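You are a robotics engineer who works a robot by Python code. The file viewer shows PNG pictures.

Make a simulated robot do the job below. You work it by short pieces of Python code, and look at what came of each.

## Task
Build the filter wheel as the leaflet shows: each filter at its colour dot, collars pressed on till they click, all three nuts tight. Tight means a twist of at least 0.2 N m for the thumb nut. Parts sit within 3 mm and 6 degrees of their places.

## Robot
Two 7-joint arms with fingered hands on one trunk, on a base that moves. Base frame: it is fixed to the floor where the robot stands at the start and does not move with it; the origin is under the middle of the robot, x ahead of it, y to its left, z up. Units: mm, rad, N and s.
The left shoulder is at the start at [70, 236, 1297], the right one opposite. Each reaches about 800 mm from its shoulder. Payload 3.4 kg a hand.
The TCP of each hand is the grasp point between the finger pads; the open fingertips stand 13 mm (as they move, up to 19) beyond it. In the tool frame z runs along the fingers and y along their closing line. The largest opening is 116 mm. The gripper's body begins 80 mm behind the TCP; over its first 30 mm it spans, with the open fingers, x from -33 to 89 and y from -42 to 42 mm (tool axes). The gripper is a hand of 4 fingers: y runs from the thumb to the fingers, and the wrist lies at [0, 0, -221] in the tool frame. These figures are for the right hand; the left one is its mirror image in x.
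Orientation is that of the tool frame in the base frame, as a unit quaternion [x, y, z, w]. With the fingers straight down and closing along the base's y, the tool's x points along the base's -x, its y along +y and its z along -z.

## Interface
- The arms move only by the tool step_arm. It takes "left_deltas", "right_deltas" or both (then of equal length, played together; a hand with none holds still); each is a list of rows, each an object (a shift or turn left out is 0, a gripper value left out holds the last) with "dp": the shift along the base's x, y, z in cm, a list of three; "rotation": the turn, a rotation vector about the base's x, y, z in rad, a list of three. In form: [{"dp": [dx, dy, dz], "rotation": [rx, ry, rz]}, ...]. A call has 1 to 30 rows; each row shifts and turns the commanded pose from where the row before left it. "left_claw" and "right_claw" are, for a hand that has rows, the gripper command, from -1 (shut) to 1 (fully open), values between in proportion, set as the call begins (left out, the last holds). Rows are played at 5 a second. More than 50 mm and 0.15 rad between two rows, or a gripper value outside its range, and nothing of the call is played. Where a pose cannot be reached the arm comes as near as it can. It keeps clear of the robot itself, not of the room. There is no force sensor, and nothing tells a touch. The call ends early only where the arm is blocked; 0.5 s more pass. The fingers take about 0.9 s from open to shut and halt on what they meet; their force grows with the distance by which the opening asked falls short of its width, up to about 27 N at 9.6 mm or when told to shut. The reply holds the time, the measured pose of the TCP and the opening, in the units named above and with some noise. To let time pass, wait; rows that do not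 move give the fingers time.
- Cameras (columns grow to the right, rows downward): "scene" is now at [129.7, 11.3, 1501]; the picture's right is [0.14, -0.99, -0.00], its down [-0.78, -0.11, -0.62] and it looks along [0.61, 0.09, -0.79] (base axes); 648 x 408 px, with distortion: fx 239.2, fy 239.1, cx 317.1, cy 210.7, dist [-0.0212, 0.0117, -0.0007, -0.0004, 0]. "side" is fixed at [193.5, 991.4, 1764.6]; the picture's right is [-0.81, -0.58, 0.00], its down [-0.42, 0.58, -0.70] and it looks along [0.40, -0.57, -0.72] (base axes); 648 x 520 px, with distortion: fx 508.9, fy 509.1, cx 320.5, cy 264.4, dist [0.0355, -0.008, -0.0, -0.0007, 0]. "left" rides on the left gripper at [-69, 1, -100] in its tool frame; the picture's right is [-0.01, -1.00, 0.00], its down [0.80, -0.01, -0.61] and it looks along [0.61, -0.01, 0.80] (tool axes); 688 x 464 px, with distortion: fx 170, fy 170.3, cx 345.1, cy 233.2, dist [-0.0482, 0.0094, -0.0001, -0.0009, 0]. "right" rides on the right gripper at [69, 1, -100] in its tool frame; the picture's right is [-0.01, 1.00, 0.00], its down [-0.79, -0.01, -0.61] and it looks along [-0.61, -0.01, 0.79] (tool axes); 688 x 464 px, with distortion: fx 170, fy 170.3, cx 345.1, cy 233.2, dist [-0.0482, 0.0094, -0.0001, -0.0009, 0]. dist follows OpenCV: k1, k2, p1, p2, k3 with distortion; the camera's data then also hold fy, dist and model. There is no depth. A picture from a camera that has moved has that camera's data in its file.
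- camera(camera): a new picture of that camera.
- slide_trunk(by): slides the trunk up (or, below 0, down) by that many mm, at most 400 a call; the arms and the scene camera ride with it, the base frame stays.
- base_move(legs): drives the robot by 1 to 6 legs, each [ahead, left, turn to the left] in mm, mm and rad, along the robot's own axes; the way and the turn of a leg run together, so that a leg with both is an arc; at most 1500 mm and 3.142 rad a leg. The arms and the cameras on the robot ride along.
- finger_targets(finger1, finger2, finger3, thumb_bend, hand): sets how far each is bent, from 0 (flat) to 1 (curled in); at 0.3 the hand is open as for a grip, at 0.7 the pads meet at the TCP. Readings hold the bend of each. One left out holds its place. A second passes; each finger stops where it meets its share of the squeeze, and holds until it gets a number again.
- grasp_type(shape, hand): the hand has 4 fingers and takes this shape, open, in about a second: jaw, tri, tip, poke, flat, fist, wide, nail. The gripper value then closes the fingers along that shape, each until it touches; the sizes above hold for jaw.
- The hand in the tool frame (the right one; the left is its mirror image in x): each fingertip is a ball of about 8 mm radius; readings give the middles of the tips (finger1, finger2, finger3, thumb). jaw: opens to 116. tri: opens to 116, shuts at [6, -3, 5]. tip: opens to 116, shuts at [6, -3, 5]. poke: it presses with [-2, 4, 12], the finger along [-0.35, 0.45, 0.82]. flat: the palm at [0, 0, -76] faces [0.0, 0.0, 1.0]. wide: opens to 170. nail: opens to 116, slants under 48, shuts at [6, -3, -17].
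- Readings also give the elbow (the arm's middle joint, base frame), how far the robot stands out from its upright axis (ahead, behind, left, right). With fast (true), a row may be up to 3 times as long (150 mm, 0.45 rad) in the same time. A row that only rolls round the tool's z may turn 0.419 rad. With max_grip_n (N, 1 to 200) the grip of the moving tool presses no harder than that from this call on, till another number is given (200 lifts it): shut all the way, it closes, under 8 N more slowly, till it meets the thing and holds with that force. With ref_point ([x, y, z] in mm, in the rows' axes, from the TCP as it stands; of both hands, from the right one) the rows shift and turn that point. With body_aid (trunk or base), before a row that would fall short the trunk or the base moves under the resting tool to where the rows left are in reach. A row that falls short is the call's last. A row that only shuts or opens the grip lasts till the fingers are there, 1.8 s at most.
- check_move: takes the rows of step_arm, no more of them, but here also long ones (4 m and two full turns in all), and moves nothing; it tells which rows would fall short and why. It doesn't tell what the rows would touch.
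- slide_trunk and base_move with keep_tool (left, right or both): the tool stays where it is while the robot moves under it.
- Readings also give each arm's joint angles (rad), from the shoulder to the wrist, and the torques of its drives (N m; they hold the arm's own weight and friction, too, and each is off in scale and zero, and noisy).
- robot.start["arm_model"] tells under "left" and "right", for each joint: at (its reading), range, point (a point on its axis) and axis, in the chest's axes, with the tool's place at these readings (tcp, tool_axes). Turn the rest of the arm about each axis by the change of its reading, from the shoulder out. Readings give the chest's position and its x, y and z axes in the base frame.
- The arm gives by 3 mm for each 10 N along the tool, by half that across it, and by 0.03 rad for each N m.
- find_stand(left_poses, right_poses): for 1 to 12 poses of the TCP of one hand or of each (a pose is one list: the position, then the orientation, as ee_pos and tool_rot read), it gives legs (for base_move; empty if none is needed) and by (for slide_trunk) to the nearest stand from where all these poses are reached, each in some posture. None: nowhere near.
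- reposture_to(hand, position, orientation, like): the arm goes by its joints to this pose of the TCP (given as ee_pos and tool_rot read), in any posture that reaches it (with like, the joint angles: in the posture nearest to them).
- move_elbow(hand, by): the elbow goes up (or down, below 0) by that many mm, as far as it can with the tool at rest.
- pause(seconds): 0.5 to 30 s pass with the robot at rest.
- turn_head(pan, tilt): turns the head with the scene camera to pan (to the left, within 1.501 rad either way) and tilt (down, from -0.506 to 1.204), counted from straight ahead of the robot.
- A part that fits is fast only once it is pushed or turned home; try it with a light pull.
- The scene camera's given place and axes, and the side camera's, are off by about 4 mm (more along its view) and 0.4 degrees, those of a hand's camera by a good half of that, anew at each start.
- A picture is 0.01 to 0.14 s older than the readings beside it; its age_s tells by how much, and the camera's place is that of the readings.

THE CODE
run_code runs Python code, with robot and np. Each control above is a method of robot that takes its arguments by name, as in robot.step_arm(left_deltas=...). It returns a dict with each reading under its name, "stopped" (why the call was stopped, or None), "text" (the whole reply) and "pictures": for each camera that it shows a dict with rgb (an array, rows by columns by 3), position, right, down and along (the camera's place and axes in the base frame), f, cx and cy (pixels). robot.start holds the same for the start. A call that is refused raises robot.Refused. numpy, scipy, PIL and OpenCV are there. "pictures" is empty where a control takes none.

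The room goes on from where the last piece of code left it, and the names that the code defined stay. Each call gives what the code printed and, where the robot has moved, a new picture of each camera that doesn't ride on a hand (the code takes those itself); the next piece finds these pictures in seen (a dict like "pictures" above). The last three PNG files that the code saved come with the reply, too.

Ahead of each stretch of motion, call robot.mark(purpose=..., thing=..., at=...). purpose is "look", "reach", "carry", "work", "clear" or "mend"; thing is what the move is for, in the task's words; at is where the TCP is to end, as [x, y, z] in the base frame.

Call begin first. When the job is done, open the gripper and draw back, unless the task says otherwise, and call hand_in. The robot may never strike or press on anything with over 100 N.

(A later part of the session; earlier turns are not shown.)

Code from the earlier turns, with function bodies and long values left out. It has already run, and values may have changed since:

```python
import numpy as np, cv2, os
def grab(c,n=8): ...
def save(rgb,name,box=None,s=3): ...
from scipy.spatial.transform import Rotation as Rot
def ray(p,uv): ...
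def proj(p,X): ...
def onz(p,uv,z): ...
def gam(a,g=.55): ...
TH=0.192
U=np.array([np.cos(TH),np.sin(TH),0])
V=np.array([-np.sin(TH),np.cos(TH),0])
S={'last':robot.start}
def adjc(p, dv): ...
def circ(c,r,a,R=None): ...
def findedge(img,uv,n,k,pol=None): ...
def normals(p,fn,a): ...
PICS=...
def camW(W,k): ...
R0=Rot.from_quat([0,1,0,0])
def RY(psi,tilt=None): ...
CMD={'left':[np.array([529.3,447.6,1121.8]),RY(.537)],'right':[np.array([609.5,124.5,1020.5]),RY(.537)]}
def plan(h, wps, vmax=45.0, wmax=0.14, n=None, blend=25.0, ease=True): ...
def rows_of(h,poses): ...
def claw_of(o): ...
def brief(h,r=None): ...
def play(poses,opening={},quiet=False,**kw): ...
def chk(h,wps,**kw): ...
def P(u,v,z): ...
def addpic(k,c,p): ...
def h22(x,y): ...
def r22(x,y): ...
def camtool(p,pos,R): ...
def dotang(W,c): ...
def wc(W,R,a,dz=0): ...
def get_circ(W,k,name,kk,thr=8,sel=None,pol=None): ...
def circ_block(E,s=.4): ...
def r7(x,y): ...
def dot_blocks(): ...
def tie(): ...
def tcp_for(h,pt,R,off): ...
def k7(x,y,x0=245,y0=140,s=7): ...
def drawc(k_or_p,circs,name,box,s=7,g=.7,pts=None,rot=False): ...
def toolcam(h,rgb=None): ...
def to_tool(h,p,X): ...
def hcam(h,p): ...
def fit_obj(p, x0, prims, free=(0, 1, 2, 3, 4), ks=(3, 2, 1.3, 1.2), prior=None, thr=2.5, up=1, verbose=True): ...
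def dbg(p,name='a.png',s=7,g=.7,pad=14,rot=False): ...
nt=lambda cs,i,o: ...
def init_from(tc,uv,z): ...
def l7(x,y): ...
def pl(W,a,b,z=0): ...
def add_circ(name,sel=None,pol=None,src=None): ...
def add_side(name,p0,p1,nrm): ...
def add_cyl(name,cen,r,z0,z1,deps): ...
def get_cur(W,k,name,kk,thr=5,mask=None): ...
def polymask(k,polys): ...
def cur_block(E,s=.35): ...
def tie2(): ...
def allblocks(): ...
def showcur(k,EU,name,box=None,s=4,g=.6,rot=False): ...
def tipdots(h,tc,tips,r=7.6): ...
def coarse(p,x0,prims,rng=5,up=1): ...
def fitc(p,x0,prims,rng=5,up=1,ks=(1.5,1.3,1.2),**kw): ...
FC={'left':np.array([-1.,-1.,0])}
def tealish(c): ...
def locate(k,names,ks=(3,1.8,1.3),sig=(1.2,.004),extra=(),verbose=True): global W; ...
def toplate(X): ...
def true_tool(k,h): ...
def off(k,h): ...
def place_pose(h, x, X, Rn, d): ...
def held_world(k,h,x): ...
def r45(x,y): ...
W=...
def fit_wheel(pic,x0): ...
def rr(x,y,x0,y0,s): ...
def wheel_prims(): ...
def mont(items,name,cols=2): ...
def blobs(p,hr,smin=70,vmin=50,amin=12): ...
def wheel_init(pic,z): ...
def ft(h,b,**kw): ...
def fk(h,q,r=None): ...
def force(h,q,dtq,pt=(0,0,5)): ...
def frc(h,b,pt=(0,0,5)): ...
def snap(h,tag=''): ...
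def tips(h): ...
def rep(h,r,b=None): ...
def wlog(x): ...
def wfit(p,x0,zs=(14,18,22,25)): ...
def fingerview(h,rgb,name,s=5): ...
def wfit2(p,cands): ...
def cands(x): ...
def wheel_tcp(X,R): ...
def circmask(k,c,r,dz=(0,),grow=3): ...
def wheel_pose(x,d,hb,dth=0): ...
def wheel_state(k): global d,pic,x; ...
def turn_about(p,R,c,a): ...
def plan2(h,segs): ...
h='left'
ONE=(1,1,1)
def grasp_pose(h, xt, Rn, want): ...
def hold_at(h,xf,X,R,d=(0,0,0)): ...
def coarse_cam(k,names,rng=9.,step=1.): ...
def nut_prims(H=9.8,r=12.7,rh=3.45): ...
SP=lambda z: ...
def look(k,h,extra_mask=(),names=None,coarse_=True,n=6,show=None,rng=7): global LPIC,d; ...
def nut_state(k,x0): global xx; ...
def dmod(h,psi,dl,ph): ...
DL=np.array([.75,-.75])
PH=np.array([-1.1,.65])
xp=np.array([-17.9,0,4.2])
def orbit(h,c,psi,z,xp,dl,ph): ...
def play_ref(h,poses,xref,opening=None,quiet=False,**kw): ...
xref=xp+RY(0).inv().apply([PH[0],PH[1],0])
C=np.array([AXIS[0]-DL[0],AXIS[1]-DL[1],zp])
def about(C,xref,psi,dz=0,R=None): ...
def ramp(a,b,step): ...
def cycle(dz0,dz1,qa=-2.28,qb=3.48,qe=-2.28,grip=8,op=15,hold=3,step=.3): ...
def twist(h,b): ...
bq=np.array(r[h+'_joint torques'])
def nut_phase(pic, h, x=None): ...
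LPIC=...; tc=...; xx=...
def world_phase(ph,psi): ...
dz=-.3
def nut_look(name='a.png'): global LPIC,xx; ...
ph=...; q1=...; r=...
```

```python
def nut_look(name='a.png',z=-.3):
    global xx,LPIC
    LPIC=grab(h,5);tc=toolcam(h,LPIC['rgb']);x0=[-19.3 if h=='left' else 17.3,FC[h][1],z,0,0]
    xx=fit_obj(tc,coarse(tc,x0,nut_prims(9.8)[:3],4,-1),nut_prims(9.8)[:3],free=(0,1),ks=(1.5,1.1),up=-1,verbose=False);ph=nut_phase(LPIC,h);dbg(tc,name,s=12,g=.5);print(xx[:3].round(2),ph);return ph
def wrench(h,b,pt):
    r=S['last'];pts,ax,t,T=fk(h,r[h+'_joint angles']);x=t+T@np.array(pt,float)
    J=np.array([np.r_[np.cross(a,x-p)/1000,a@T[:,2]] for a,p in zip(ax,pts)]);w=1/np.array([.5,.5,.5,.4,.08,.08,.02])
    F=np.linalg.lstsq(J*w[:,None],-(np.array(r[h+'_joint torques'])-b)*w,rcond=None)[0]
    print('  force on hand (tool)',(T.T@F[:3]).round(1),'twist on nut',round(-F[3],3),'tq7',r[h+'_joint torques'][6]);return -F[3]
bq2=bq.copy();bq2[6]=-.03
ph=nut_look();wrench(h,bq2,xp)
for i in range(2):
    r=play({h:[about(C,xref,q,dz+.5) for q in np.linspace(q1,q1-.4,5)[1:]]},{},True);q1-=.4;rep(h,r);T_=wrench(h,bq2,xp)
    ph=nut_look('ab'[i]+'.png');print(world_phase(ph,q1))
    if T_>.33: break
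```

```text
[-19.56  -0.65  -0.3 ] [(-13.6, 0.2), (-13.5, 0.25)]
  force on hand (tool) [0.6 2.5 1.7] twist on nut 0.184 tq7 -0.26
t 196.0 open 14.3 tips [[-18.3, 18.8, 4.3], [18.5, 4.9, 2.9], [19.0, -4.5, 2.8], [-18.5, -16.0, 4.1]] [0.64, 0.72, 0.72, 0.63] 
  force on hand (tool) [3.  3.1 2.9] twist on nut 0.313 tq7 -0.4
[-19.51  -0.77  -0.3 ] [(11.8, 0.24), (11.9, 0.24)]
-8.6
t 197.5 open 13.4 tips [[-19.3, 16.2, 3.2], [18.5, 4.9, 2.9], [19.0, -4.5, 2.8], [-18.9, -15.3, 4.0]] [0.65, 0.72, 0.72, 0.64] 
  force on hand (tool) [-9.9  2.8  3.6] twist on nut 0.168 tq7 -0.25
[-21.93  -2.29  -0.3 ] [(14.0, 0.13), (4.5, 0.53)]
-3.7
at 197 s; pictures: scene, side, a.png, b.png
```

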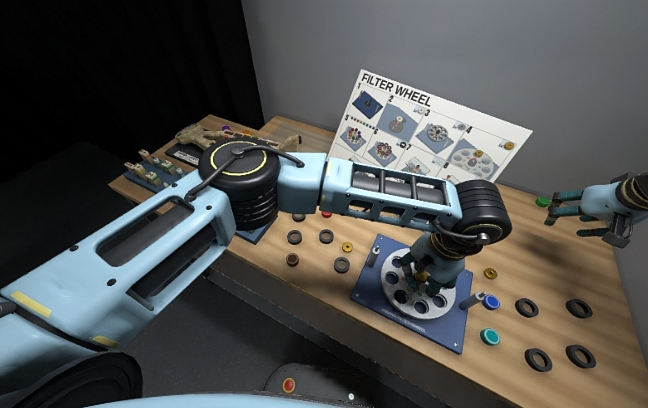

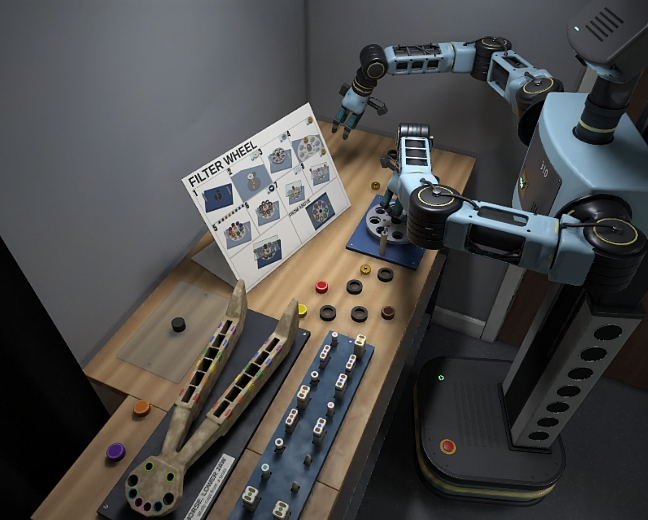

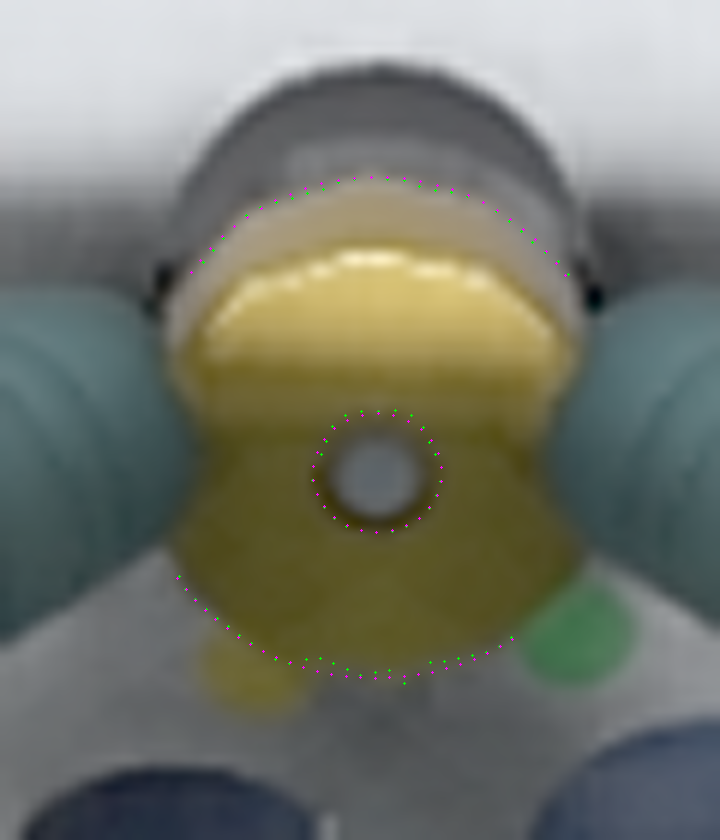

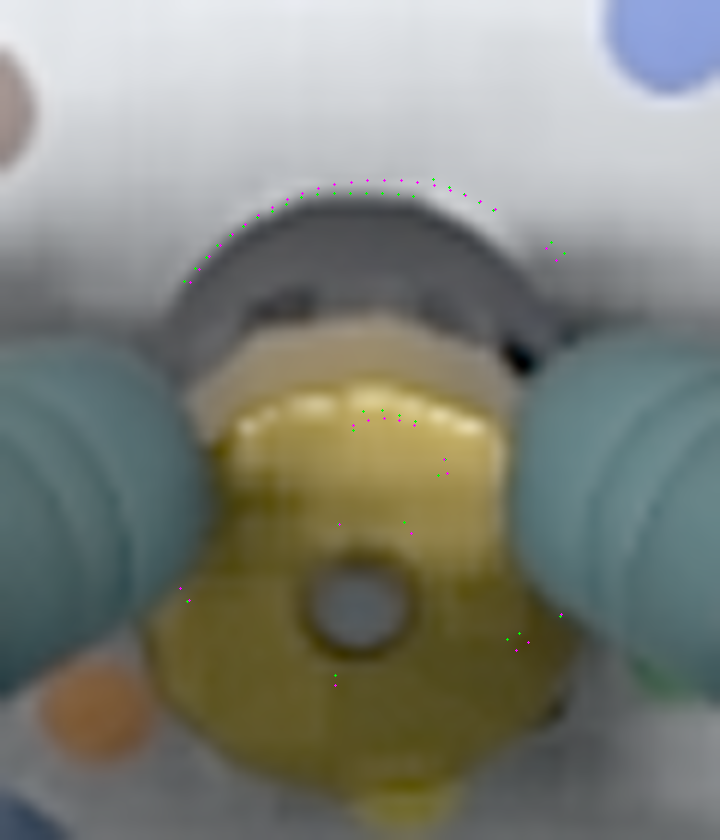

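```python
RP=grab('right',10);p=hcam('right',RP)
save(gam(RP['rgb'],.7),'a.png',(290,205,400,265),12)
sd=grab('side',10);save(gam(sd['rgb'],.5),'b.png',(280,0,480,200),6)
save(gam(PICS['r5'][1]['rgb'],.6),'c.png',(0,240,230,380),6)
for px in [(300,238.5),(360,238),(450,236.5)]:
    X=onz(p,np.array(px,float),W['zt']);print(px,X@U,X@V)
```

```text
(300, 238.5) 1071.0882067399027 -403.45580103594824
(360, 238) 1070.775082243345 -278.04240591220287
(450, 236.5) 1067.7271084613913 -89.00419079955897
at 197 s; pictures: a.png, b.png, c.png
```

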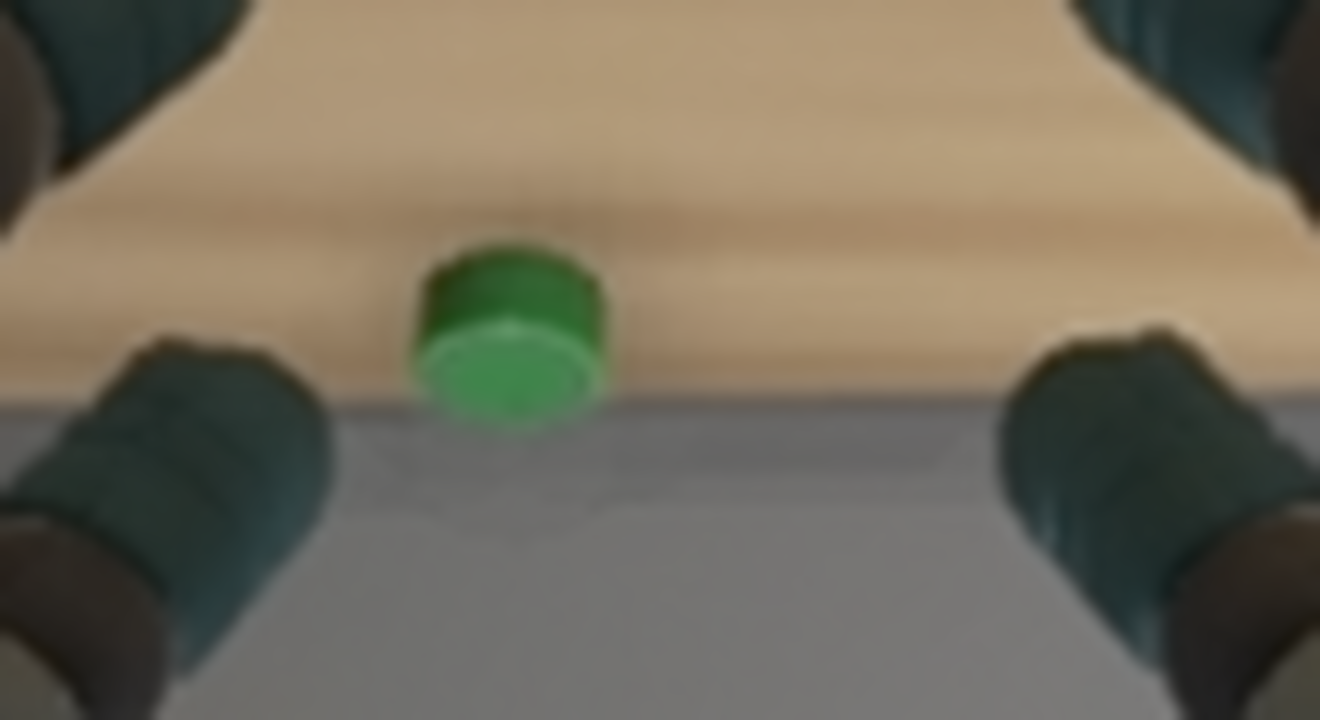

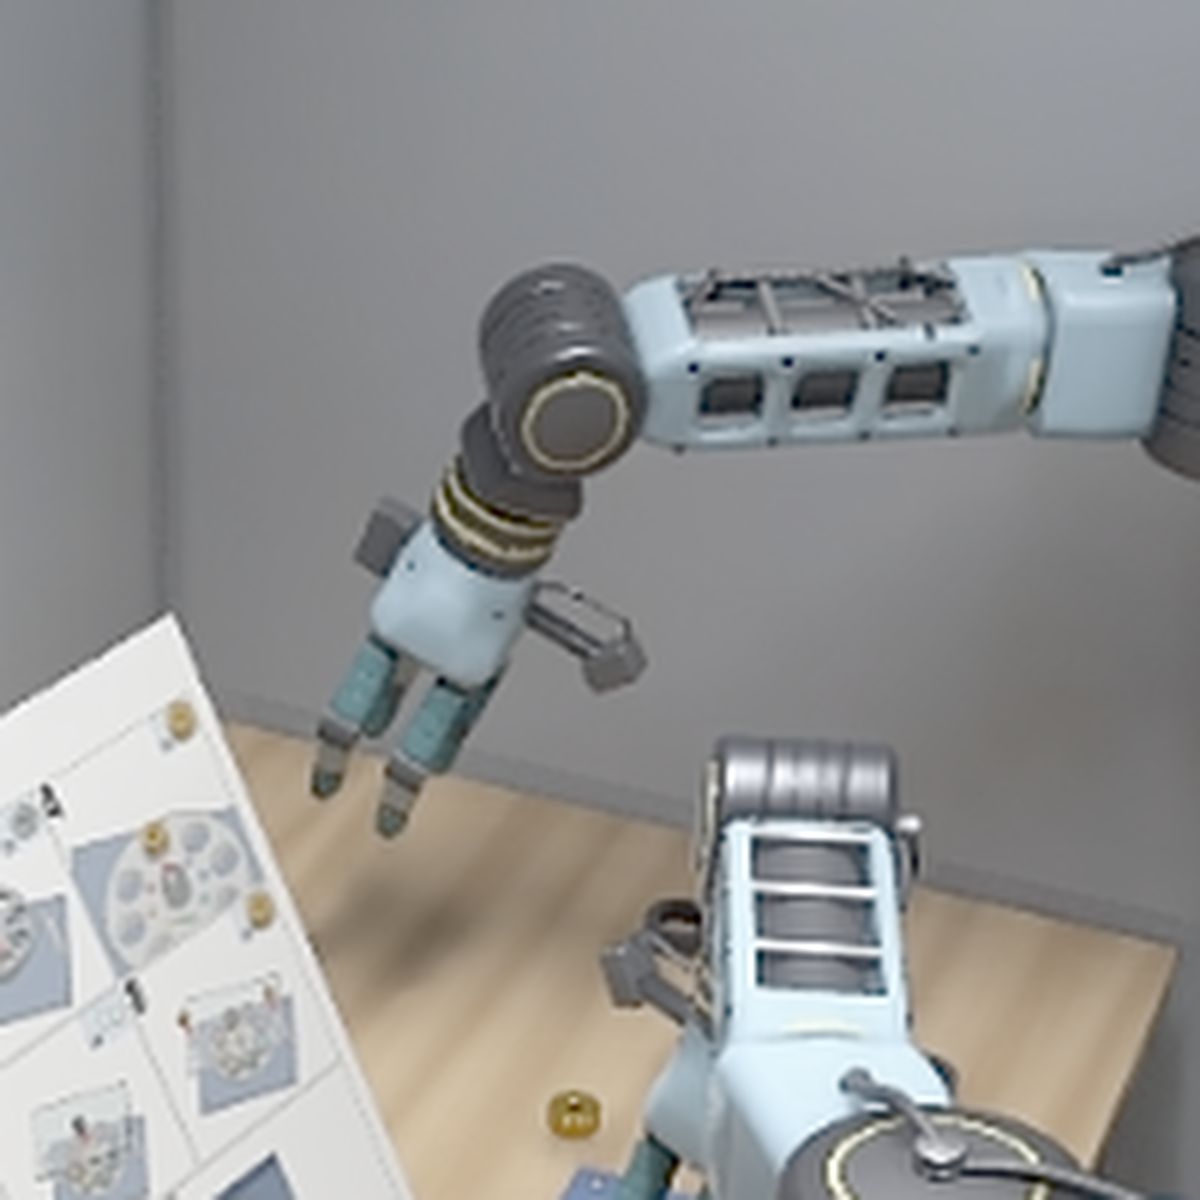

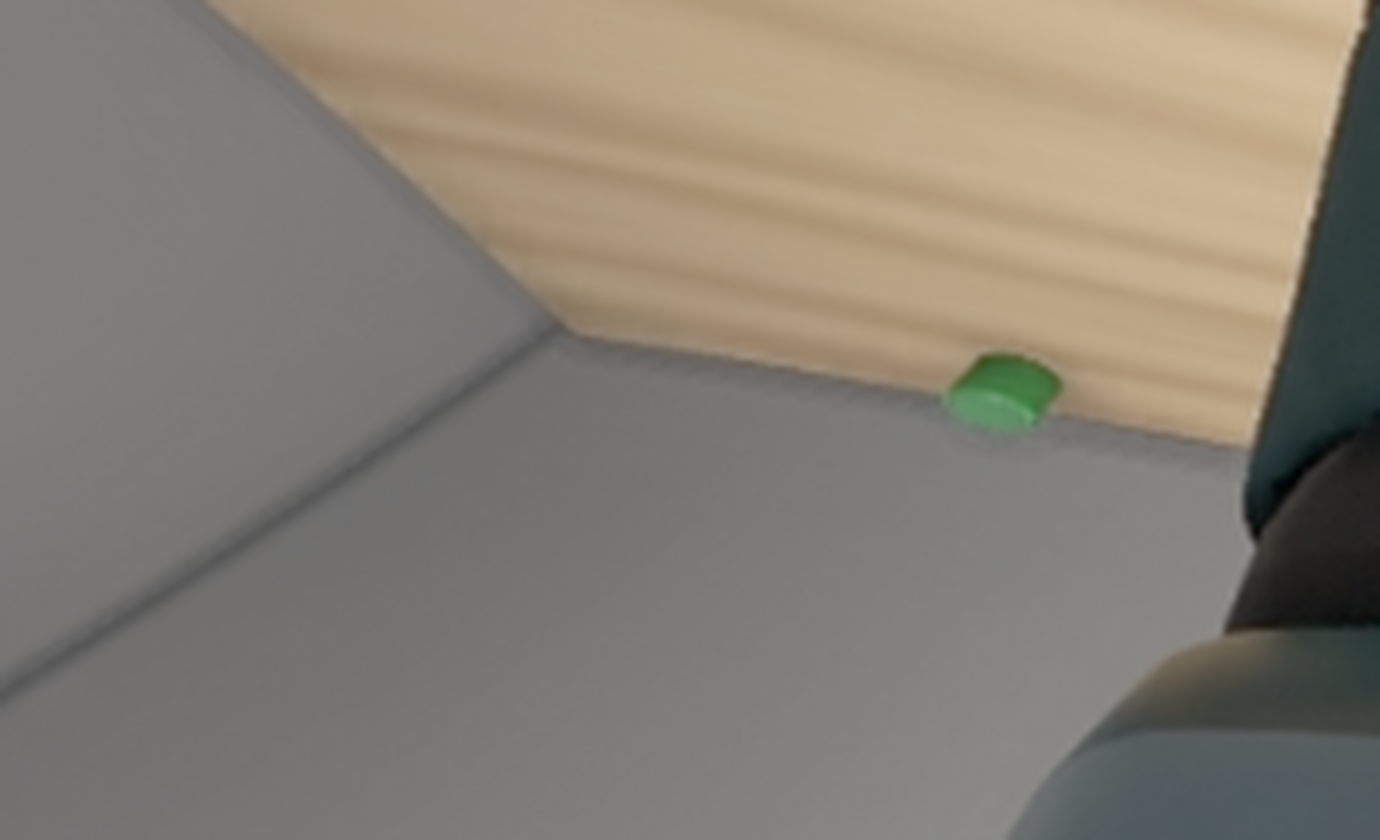

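```python
def hray(p,px):
    d=ray(p,np.array(px,float));return p['position'][:2],d[:2]/np.linalg.norm(d[:2])
sdc=adjc(sd,np.array([W[f'm_side{j}'] for j in range(6)]));p5=camW(W,'r5')
Ls=[hray(sdc,(305.5,49.5)),hray(sdc,(304.5,10)),hray(p5,(49.5,324.5)),hray(p5,(16.2,346.2))]
A_=np.array([[d[1],-d[0]] for o,d in Ls]);b_=np.array([d[1]*o[0]-d[0]*o[1] for o,d in Ls]);c=np.linalg.lstsq(A_,b_,rcond=None)[0];print('corner u,v',c@U[:2],c@V[:2],A_@c-b_)
X=onz(p5,np.array([95.5,295.2]),W['zt']);print('bench corner',X@U,X@V)
FIL=[(0,14.3,lambda cs,i,o:nt(cs,i,o),None),(-14.5,14.6,lambda cs,i,o:cs>.4,None)]
g0=onz(p,np.array([332.1,236.0]),W['zt']+14.5);xg=fit_obj(p,[*g0,0,0],FIL,free=(0,1),ks=(1.5,1.2));print(xg[:3]@U,xg[:3]@V);dbg(p,'a.png',s=18)
print(robot.start['arm_model']['right'])
```

```text
corner u,v 1087.5536462083312 -507.96829802313067 [-0.37960215  0.3800706  -0.10158188  0.10108141]
bench corner 1075.5187429712187 -492.56620350541834
fit [1082.643 -128.874  866.616    0.       0.   ] sd [0.258 0.242] n [11, 13] med px 0.128
1038.1567003124653 -333.0990144951203
{'at': [1.1507, 0.6435, -0.97861, 2.08253, 1.41948, -2.01167, -0.26599], 'range': [[-1.15192, 2.96706], [-0.40143, 2.56563], [-2.56563, 2.56563], [0.03491, 2.51327], [-2.86234, 2.86234], [-2.00713, 2.00713], [-3.00197, 3.00197]], 'point': [[66.2, -169.5, 0.3], [66.2, -236.4, 0.2], [126.2, -285.6, -26.4], [285.7, -381.4, -79.6], [336.5, -302.4, -41.8], [385.2, -122.3, 46.5], [385.5, -122.3, -8.5]], 'axis': [[0.0, -1.0, -0.0002], [-0.4052, 0.0002, -0.9142], [0.7314, -0.6, -0.3243], [0.03, -0.4467, 0.8942], [0.236, 0.8725, 0.4279], [0.9647, -0.2632, 0.0047], [0.0048, 0.0, -1.0]], 'slides': [False, False, False, False, False, False, False], 'tcp': [386.3, -122.3, -174.9], 'tool_axes': [[-1.0, 0.0003, -0.0048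], [0.0003, 1.0, 0.0], [0.0048, 0.0, -1.0]]}
at 197 s; pictures: a.png
```

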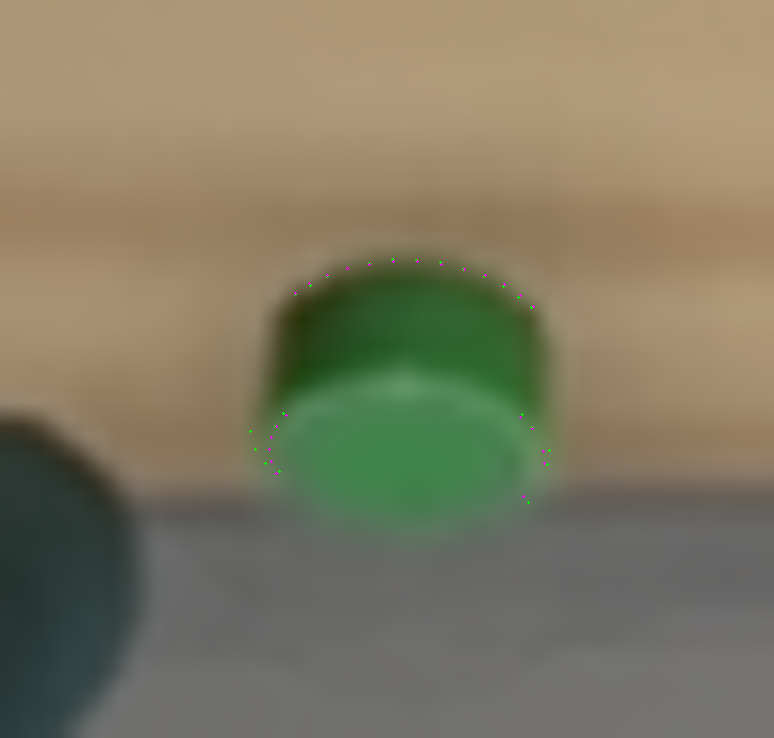

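```python
Pg=np.array([xg[0],xg[1],W['zt']+10.5]);xpr=np.array([19,0,4.5])
for tl_ in (.5,.56,.62,.68):
    Rg=RY(TH,-V*tl_);tg=Pg-Rg.apply(xpr)
    print(tl_,tg.round(1));r=chk('right',[(tg-Rg.apply([0,0,30]),Rg),(tg,Rg)])
```

```text
0.5 [1096.9 -126.1  875.7]
right hand would fall short: row 5, 6, 7 (row 5: the arm is stretched; short by 6.0 mm and 0.0 rad; no clear posture reaches the last pose from here; it does with the base 100.0 mm ahead and 0.0 to the left; with body_aid the robot looks for a place from which the rows are in reach)
right fingertips at the last pose, as now bent (base frame): [[1077.0, -100.0, 863.0], [1110.0, -94.0, 880.0], [1122.0, -153.0, 880.0], [1088.0, -159.0, 863.0]]
0.56 [1096.1 -126.3  876.5]
right hand would fall short: row 6, 7 (row 6: the arm is stretched; short by 18.0 mm and 0.0 rad; no clear posture reaches the last pose from here; it does with the base 100.0 mm ahead and 0.0 to the left; with body_aid the robot looks for a place from which the rows are in reach)
right fingertips at the last pose, as now bent (base frame): [[1077.0, -100.0, 863.0], [1109.0, -94.0, 883.0], [1120.0, -153.0, 883.0], [1088.0, -159.0, 863.0]]
0.62 [1095.3 -126.4  877.3]
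right hand would fall short: row 6, 7 (row 6: the arm is stretched; short by 5.0 mm and 0.0 rad; the last pose is in reach with the trunk moved by -100.0 mm; with body_aid the robot looks for a place from which the rows are in reach)
right fingertips at the last pose, as now bent (base frame): [[1077.0, -100.0, 863.0], [1108.0, -94.0, 884.0], [1119.0, -153.0, 884.0], [1088.0, -159.0, 863.0]]
0.68 [1094.4 -126.6  878.1]
right hand would fall short: row 7 (row 7: the arm is stretched; short by 6.0 mm and 0.0 rad; the last pose is in reach with the trunk moved by -50.0 mm; with body_aid the robot looks for a place from which the rows are in reach)
right fingertips at the last pose, as now bent (base frame): [[1077.0, -100.0, 863.0], [1106.0, -94.0, 886.0], [1118.0, -153.0, 886.0], [1088.0, -159.0, 863.0]]
at 197 s; pictures: scene, side
```

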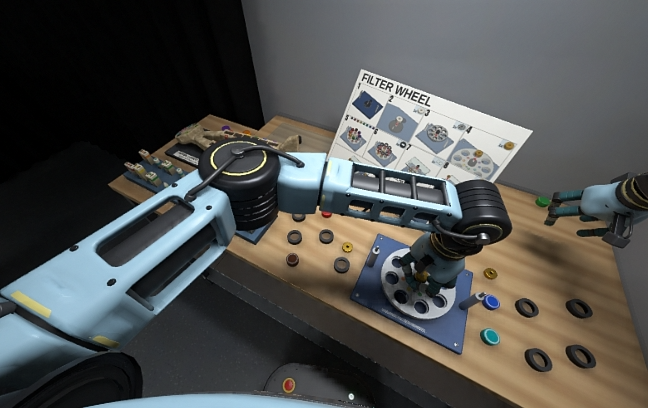

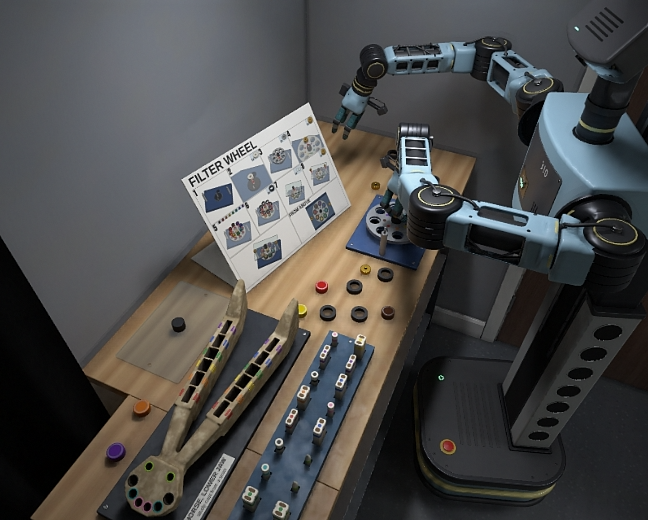

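```python
def RT(psi,t):
    # yaw psi, fingers leaning toward direction psi by t
    return Rot.from_rotvec([0,0,psi])*Rot.from_rotvec([0,-t,0])*R0
for tl_ in (.72,.76,.8):
    Rg=RT(.1,tl_);tg=Pg-Rg.apply(xpr)
    print(tl_,tg.round(1));r=chk('right',[(tg-Rg.apply([0,0,30]),Rg),(tg,Rg)])
def xy(n): return np.array([W[n+'_x'],W[n+'_y'],W['zt']])
def doff(h,psi): return dmod(h,psi,DL,PH)+[0,0,-.6] if h=='left' else np.array([2.2,-.8,1.])
p0,Rc=CMD['left'];tb=xy('brown')+[0,0,15.7]-doff('left',0.)
wl=[(np.r_[p0[:2],980],Rc),(np.r_[p0[:2]*.45+tb[:2]*.55,985],RY(-.1)),(tb+[0,0,45],RY(0)),(tb,RY(0))]
r=chk('left',wl)
```

```text
0.72 [1093.9 -127.7  878.5]
every row is in reach
right fingertips at the last pose, as now bent (base frame): [[1080.0, -100.0, 863.0], [1109.0, -97.0, 887.0], [1115.0, -157.0, 887.0], [1085.0, -159.0, 863.0]]
0.76 [1093.3 -127.8  879. ]
every row is in reach
right fingertips at the last pose, as now bent (base frame): [[1079.0, -100.0, 863.0], [1108.0, -97.0, 888.0], [1114.0, -157.0, 888.0], [1085.0, -159.0, 863.0]]
0.8 [1092.6 -127.9  879.4]
every row is in reach
right fingertips at the last pose, as now bent (base frame): [[1079.0, -100.0, 863.0], [1106.0, -97.0, 890.0], [1112.0, -157.0, 890.0], [1085.0, -159.0, 863.0]]
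every row is in reach
left fingertips at the last pose, as now bent (base frame): [[504.0, 330.0, 864.0], [466.0, 319.0, 864.0], [466.0, 309.0, 864.0], [504.0, 299.0, 863.0]]
at 197 s; pictures: scene, side
```

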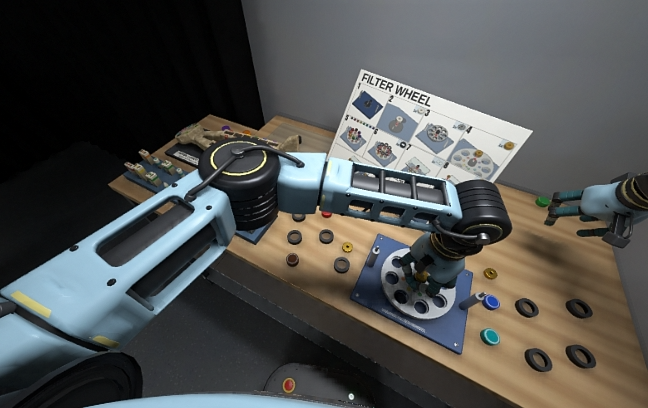

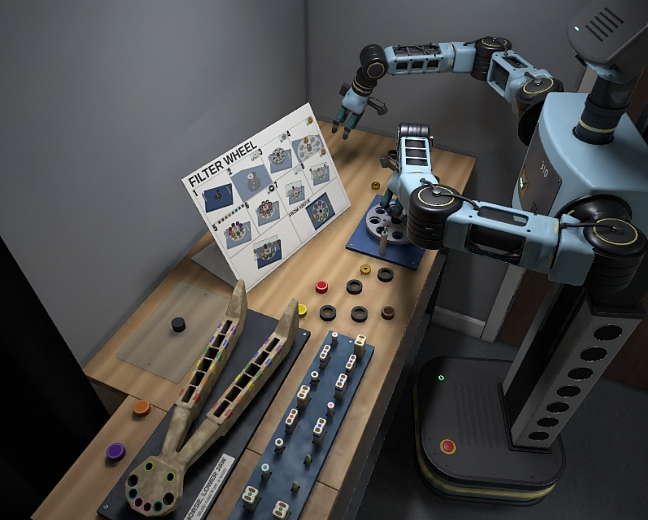

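```python
Rg=RT(.1,.74);tg=Pg-Rg.apply(xpr)-[2.,-.5,0.]
robot.mark(purpose='clear',thing='thumb nut on the spindle',at=[float(v) for v in wl[0][0]])
r=play({'left':[CMD['left']]*2},{'left':34},True)
robot.mark(purpose='reach',thing='brown and green filters',at=[float(v) for v in tb])
pl_=plan('left',wl);pr_=plan('right',[(tg-Rg.apply([0,0,70])+[0,0,12],Rg),(tg-Rg.apply([0,0,14]),Rg)],n=len(pl_))
r=play({'left':pl_,'right':pr_})
LP=grab('left',6);RP=grab('right',6)
save(gam(LP['rgb'],.7),'a.png',(230,120,460,300),5);save(gam(RP['rgb'],.7),'b.png',(230,120,460,300),5)
```

```text
left t 202.7 pos [483.2 315.  866.9] err [-2.   0.3 -1.5] rerr [ 0.002  0.002 -0.004] yaw -0.004 open 34.4 
  q [1.377, 0.71, -1.716, 2.044, -1.829, 1.4, -0.744] tq [11.38, 0.14, 5.1, 1.13, 0.0, -0.05, 0.03] 
  elbow [263.3, 515.9, 1147.9] tips [[-18.1, 24.8, 5.7], [19.6, 25.1, 4.7], [19.0, -25.3, 4.8], [-18.2, -24.6, 6.2]] [0.58, 0.58, 0.58, 0.58]
right t 202.7 pos [1083.  -127.9  888.8] err [ 0.8  0.3 -0.3] rerr [0.003 0.003 0.002] yaw 0.102 open 44.2 
  q [1.108, 0.895, -1.182, 0.74, 1.101, -0.665, -1.18] tq [10.63, 4.74, 4.58, 0.71, -0.18, 0.69, -0.14] 
  elbow [641.5, -217.4, 1119.5] tips [[18.6, 30.0, 4.0], [-19.6, 30.0, 4.6], [-19.3, -30.4, 5.3], [18.7, -29.9, 4.8]] [0.55, 0.55, 0.55, 0.55]
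at 203 s; pictures: scene, side, a.png, b.png
```

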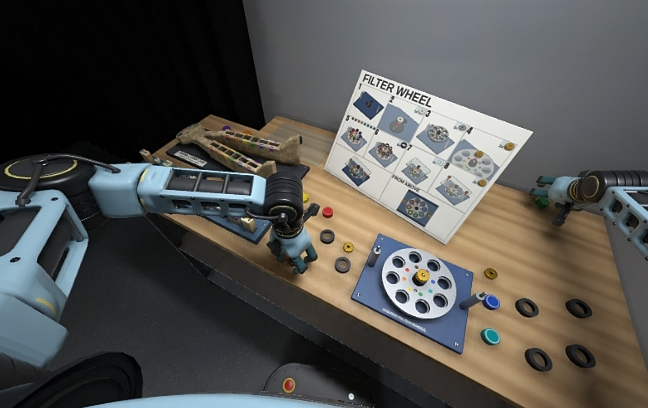

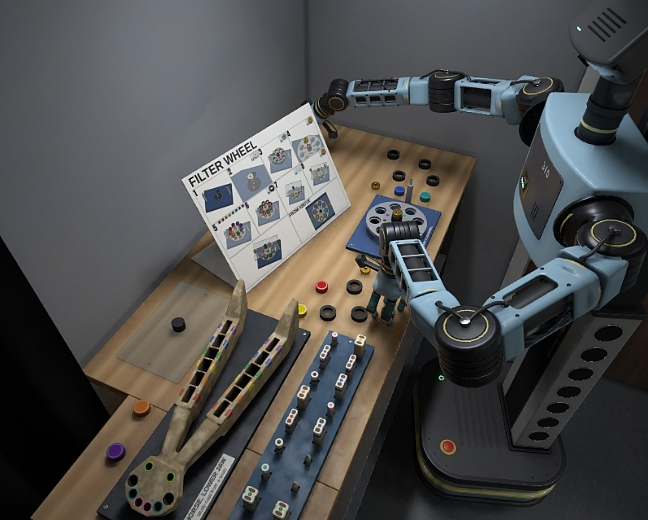

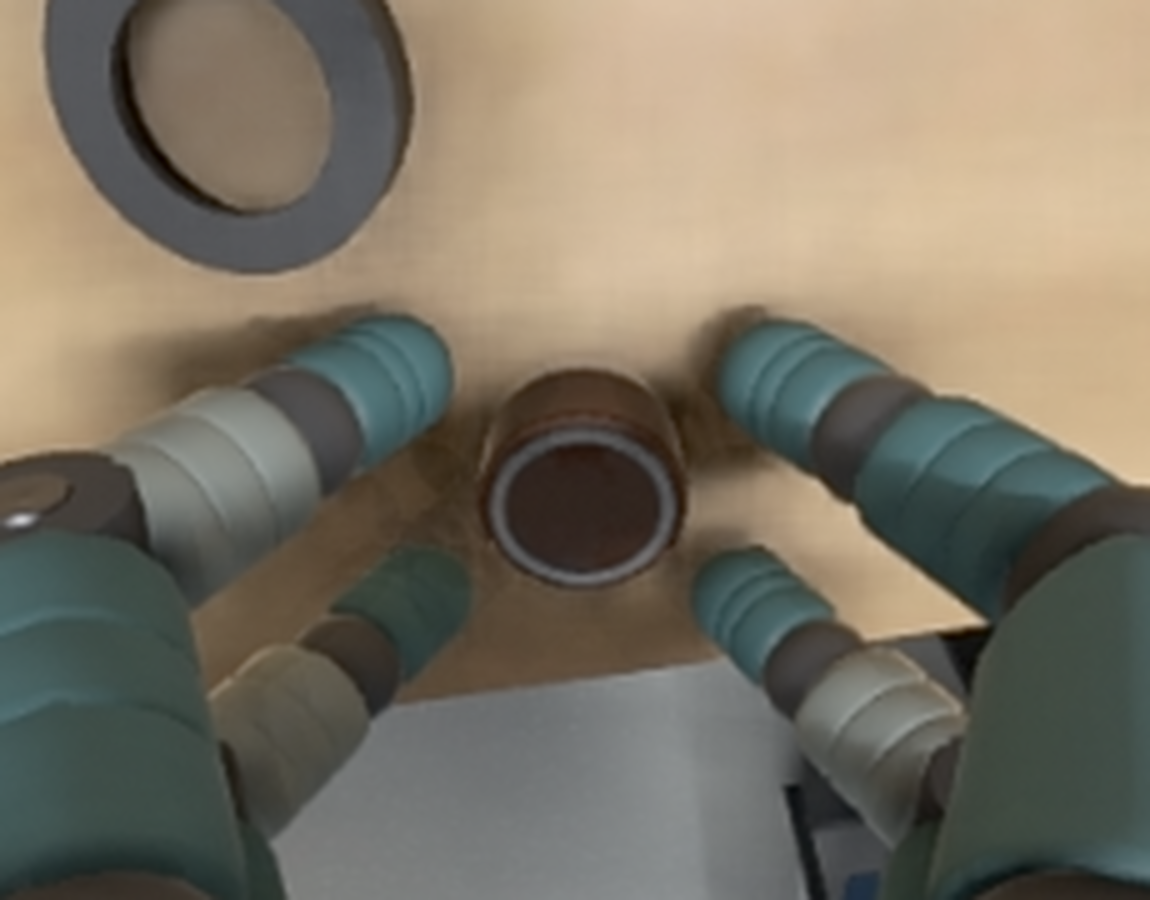

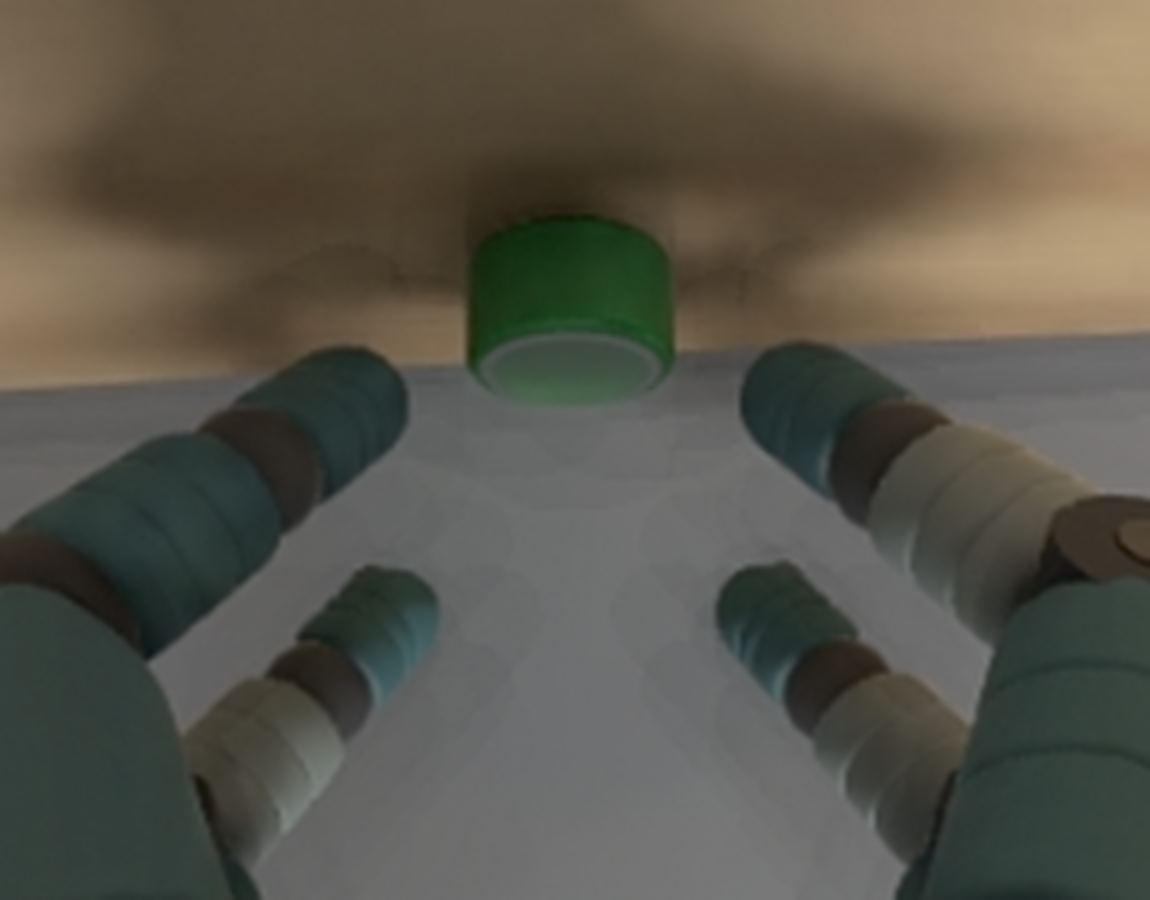

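```python
def radial(p,c,rs,a,Rm=np.eye(3)):
    img=np.asarray(p['rgb'],np.float32);out=[]
    for r_ in rs:
        uv=proj(p,circ([0,0,0],r_,a)@Rm.T+c).astype(np.float32)[None];out.append(cv2.remap(img,uv[...,0],uv[...,1],cv2.INTER_CUBIC)[0].mean(0))
    return np.array(out)
tc=toolcam('left',LP['rgb'])
GW=(0,1,1)
xb=fitc(tc,[-1,-1,.5,0,0],[(0,10.8,None,ONE),(0,12.9,None,(-1,-1,-1))],up=-1,free=(0,1),rng=4);print(xb[:3]-FC['left'])
rs=np.arange(8,17,.25);pr_=radial(tc,xb[:3],rs,np.r_[np.linspace(1.2,1.94,9),-np.linspace(1.2,1.94,9)]).mean(1);print(np.c_[rs,pr_.round(0),np.gradient(pr_).round(1)].T)
drawc(tc,[(xb[:3],10.8),(xb[:3],12.9),(xb[:3]+[0,0,14.5],14.6),(xb[:3]+[0,0,1],14.6)],'a.png',(315,185,380,245),s=16)
```

```text
fit [-0.687 -1.074  0.5    0.     0.   ] sd [0.034 0.034] n [75, 90] med px 0.21
[ 0.31344758 -0.07383247  0.5       ]
[[  8.           8.25         8.5          8.75         9.           9.25         9.5          9.75        10.          10.25        10.5         10.75
   11.          11.25        11.5         11.75        12.          12.25        12.5         12.75        13.          13.25        13.5         13.75
   14.          14.25        14.5         14.75        15.          15.25        15.5         15.75        16.          16.25        16.5         16.75      ]
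 [ 18.          18.          18.          18.          18.          18.          18.          17.          17.          17.          18.          22.
   28.          37.          46.          54.          58.          59.          55.          47.          37.          27.          19.          15.
   13.          16.          22.          29.          37.          44.          48.          51.          51.          50.          50.          49.        ]
 [ -0.          -0.          -0.           0.           0.1         -0.          -0.30000001  -0.40000001  -0.30000001   0.5          2.4000001    5.4000001
    7.80000019   9.           8.39999962   6.           2.4000001   -1.70000005  -5.9000001   -9.10000038 -10.          -8.80000019  -6.30000019  -2.9000001
    0.89999998   4.19999981   6.30000019   7.5999999    7.4000001    5.69999981   3.5          1.39999998  -0.2         -0.69999999  -0.60000002  -0.60000002]]
at 203 s; pictures: a.png
```

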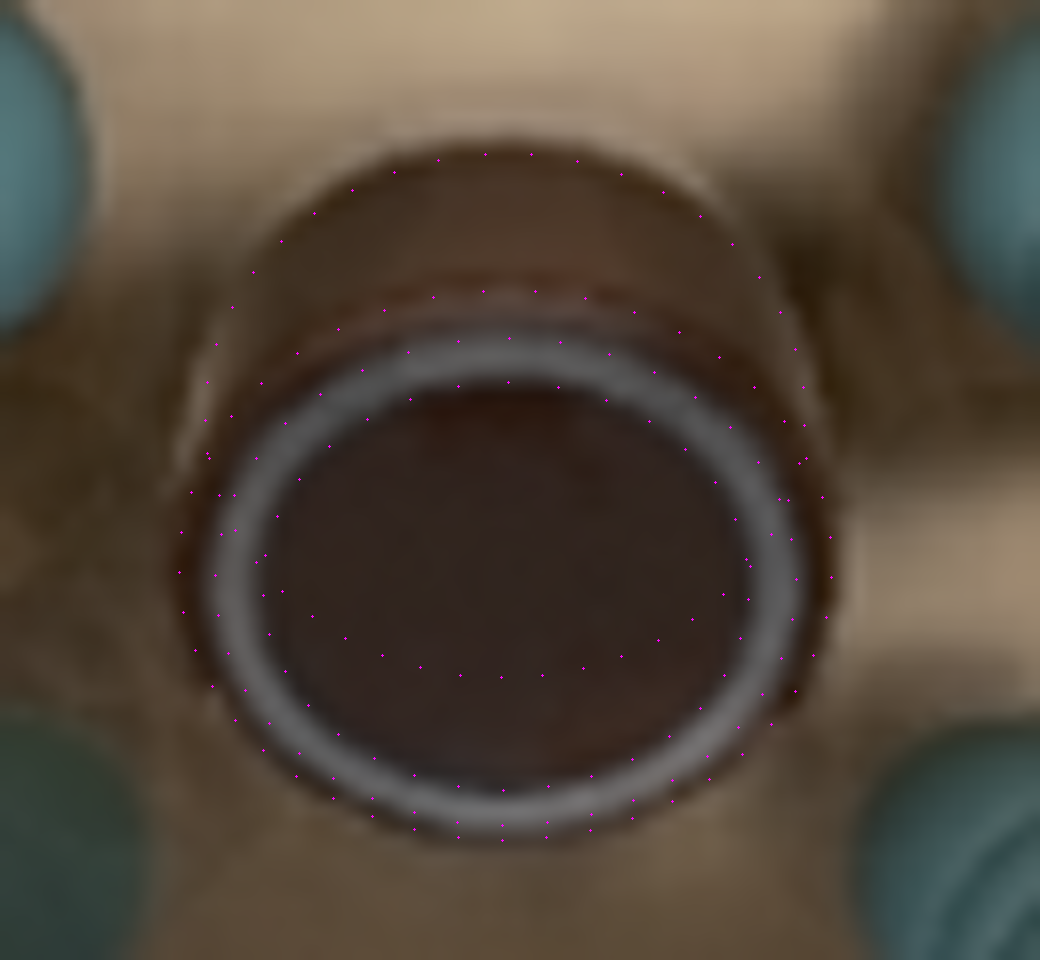

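```python
POL=dict(green=(1,0,1),red=(0,1,1),yellow=(0,0,1),blue=(1,.6,0),teal=(1,0,0),purple=(.2,1,0),orange=(0,.5,1),brown=(1,1,1))
FH=14.8;FR=14.85
def fil_prims(c,bottom=True):
    pv=np.array(POL[c],float)
    pr=[(0,11.25,nt if c!='teal' and c!='green' else None,tuple(pv)),(0,13.0,nt if c!='teal' and c!='green' else None,tuple(-pv))]
    if bottom: pr.append((-FH,FR-.2,lambda cs,i,o:cs>.45,None))
    return pr
def cmdcam(h,pic,d=(0,0,0)):
    # hand camera placed by the commanded pose (free of reading noise), in finger-centre terms
    tc=toolcam(h,pic['rgb']);p0,R=CMD[h];q=dict(tc);M=R.as_matrix()
    q['position']=p0+np.array(d)+M@(tc['position']-FC[h])
    for k_ in('right','down','along'): q[k_]=M@tc[k_]
    return q
pc=cmdcam('right',RP,(1.5,-.3,.5))
x0=[xg[0],xg[1],W['zt']+FH,0,0]
pr=fil_prims('green')+[(-1.2,FR,lambda cs,i,o:np.abs(cs)<.3,None),(-8,FR,lambda cs,i,o:np.abs(cs)<.22,None)]
x1=fitc(pc,x0,pr,free=(0,1),rng=6,thr=1.5);x2=fit_obj(pc,x1,pr,free=(0,1,2),thr=1.5,ks=(1.5,1.2));dbg(pc,'a.png',s=18,g=.55)
x3=fit_obj(pc,x1,pr,free=(0,1,2,3,4),thr=1.5,ks=(1.5,1.2))
```

```text
fit [1079.902 -129.469  866.916    0.       0.   ] sd [0.065 0.036] n [66, 58, 33, 20, 12] med px 0.341
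fit [1080.275 -129.438  866.757    0.       0.   ] sd [0.257 0.041 0.133] n [68, 58, 33, 20, 12] med px 0.287
fit [1079.293 -129.509  866.867   -0.004    0.033] sd [0.261 0.043 0.124 0.004 0.006] n [61, 59, 33, 20, 12] med px 0.326
at 203 s; pictures: a.png
```

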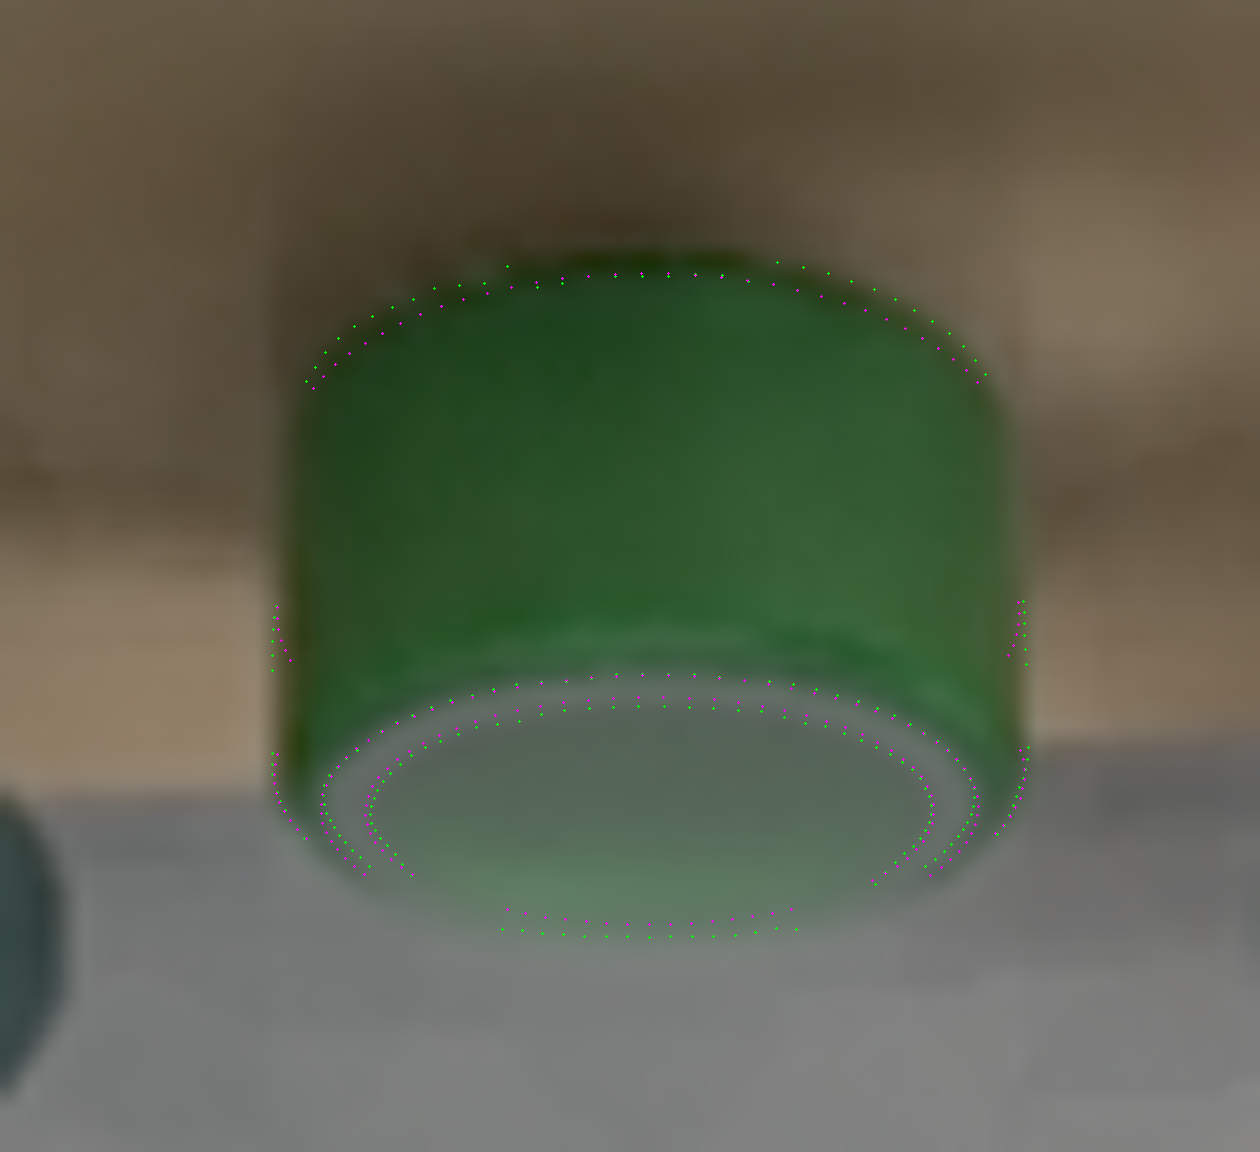

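```python
FH=15.1
tg=np.array([1080.1,-129.45,862.8])-Rg.apply([19,0,4.2])-[1.5,-.3,.5];p0,Rc=CMD['right']
r=play({'right':[(p0+(tg-p0)*.55,Rg),(tg,Rg)]})
RP=grab('right',8);pc=cmdcam('right',RP,(1.5,-.3,.5))
pr=fil_prims('green')+[(-1.2,FR,lambda cs,i,o:np.abs(cs)<.3,None),(-8,FR,lambda cs,i,o:np.abs(cs)<.22,None)]
x2=fit_obj(pc,[1080.1,-129.45,866.8,0,0],pr,free=(0,1,2),thr=1.5,ks=(2.5,1.5,1.2));dbg(pc,'a.png',s=14,g=.55,pad=25)
print('pinch point',CMD['right'][0]+Rg.apply([19,0,4.2])+[1.5,-.3,.5])
```

```text
right t 203.6 pos [1090.2 -128.6  878.5] err [ 0.5 -0.6  0.3] rerr [0.004 0.003 0.   ] yaw 0.1 open 44.2 
  q [1.117, 0.817, -1.161, 0.588, 1.155, -0.628, -1.292] tq [11.74, 3.83, 3.12, 0.41, -0.15, 0.7, -0.15] 
  elbow [648.8, -200.1, 1114.6] tips [[18.6, 30.0, 4.0], [-19.6, 30.0, 4.6], [-19.3, -30.4, 5.3], [18.7, -29.9, 4.8]] [0.55, 0.55, 0.55, 0.55]
fit [1079.175 -128.393  866.904    0.       0.   ] sd [0.236 0.036 0.104] n [67, 66, 37, 21, 13] med px 0.337
pinch point [1080.1  -129.45  862.8 ]
at 204 s; pictures: scene, side, a.png
```

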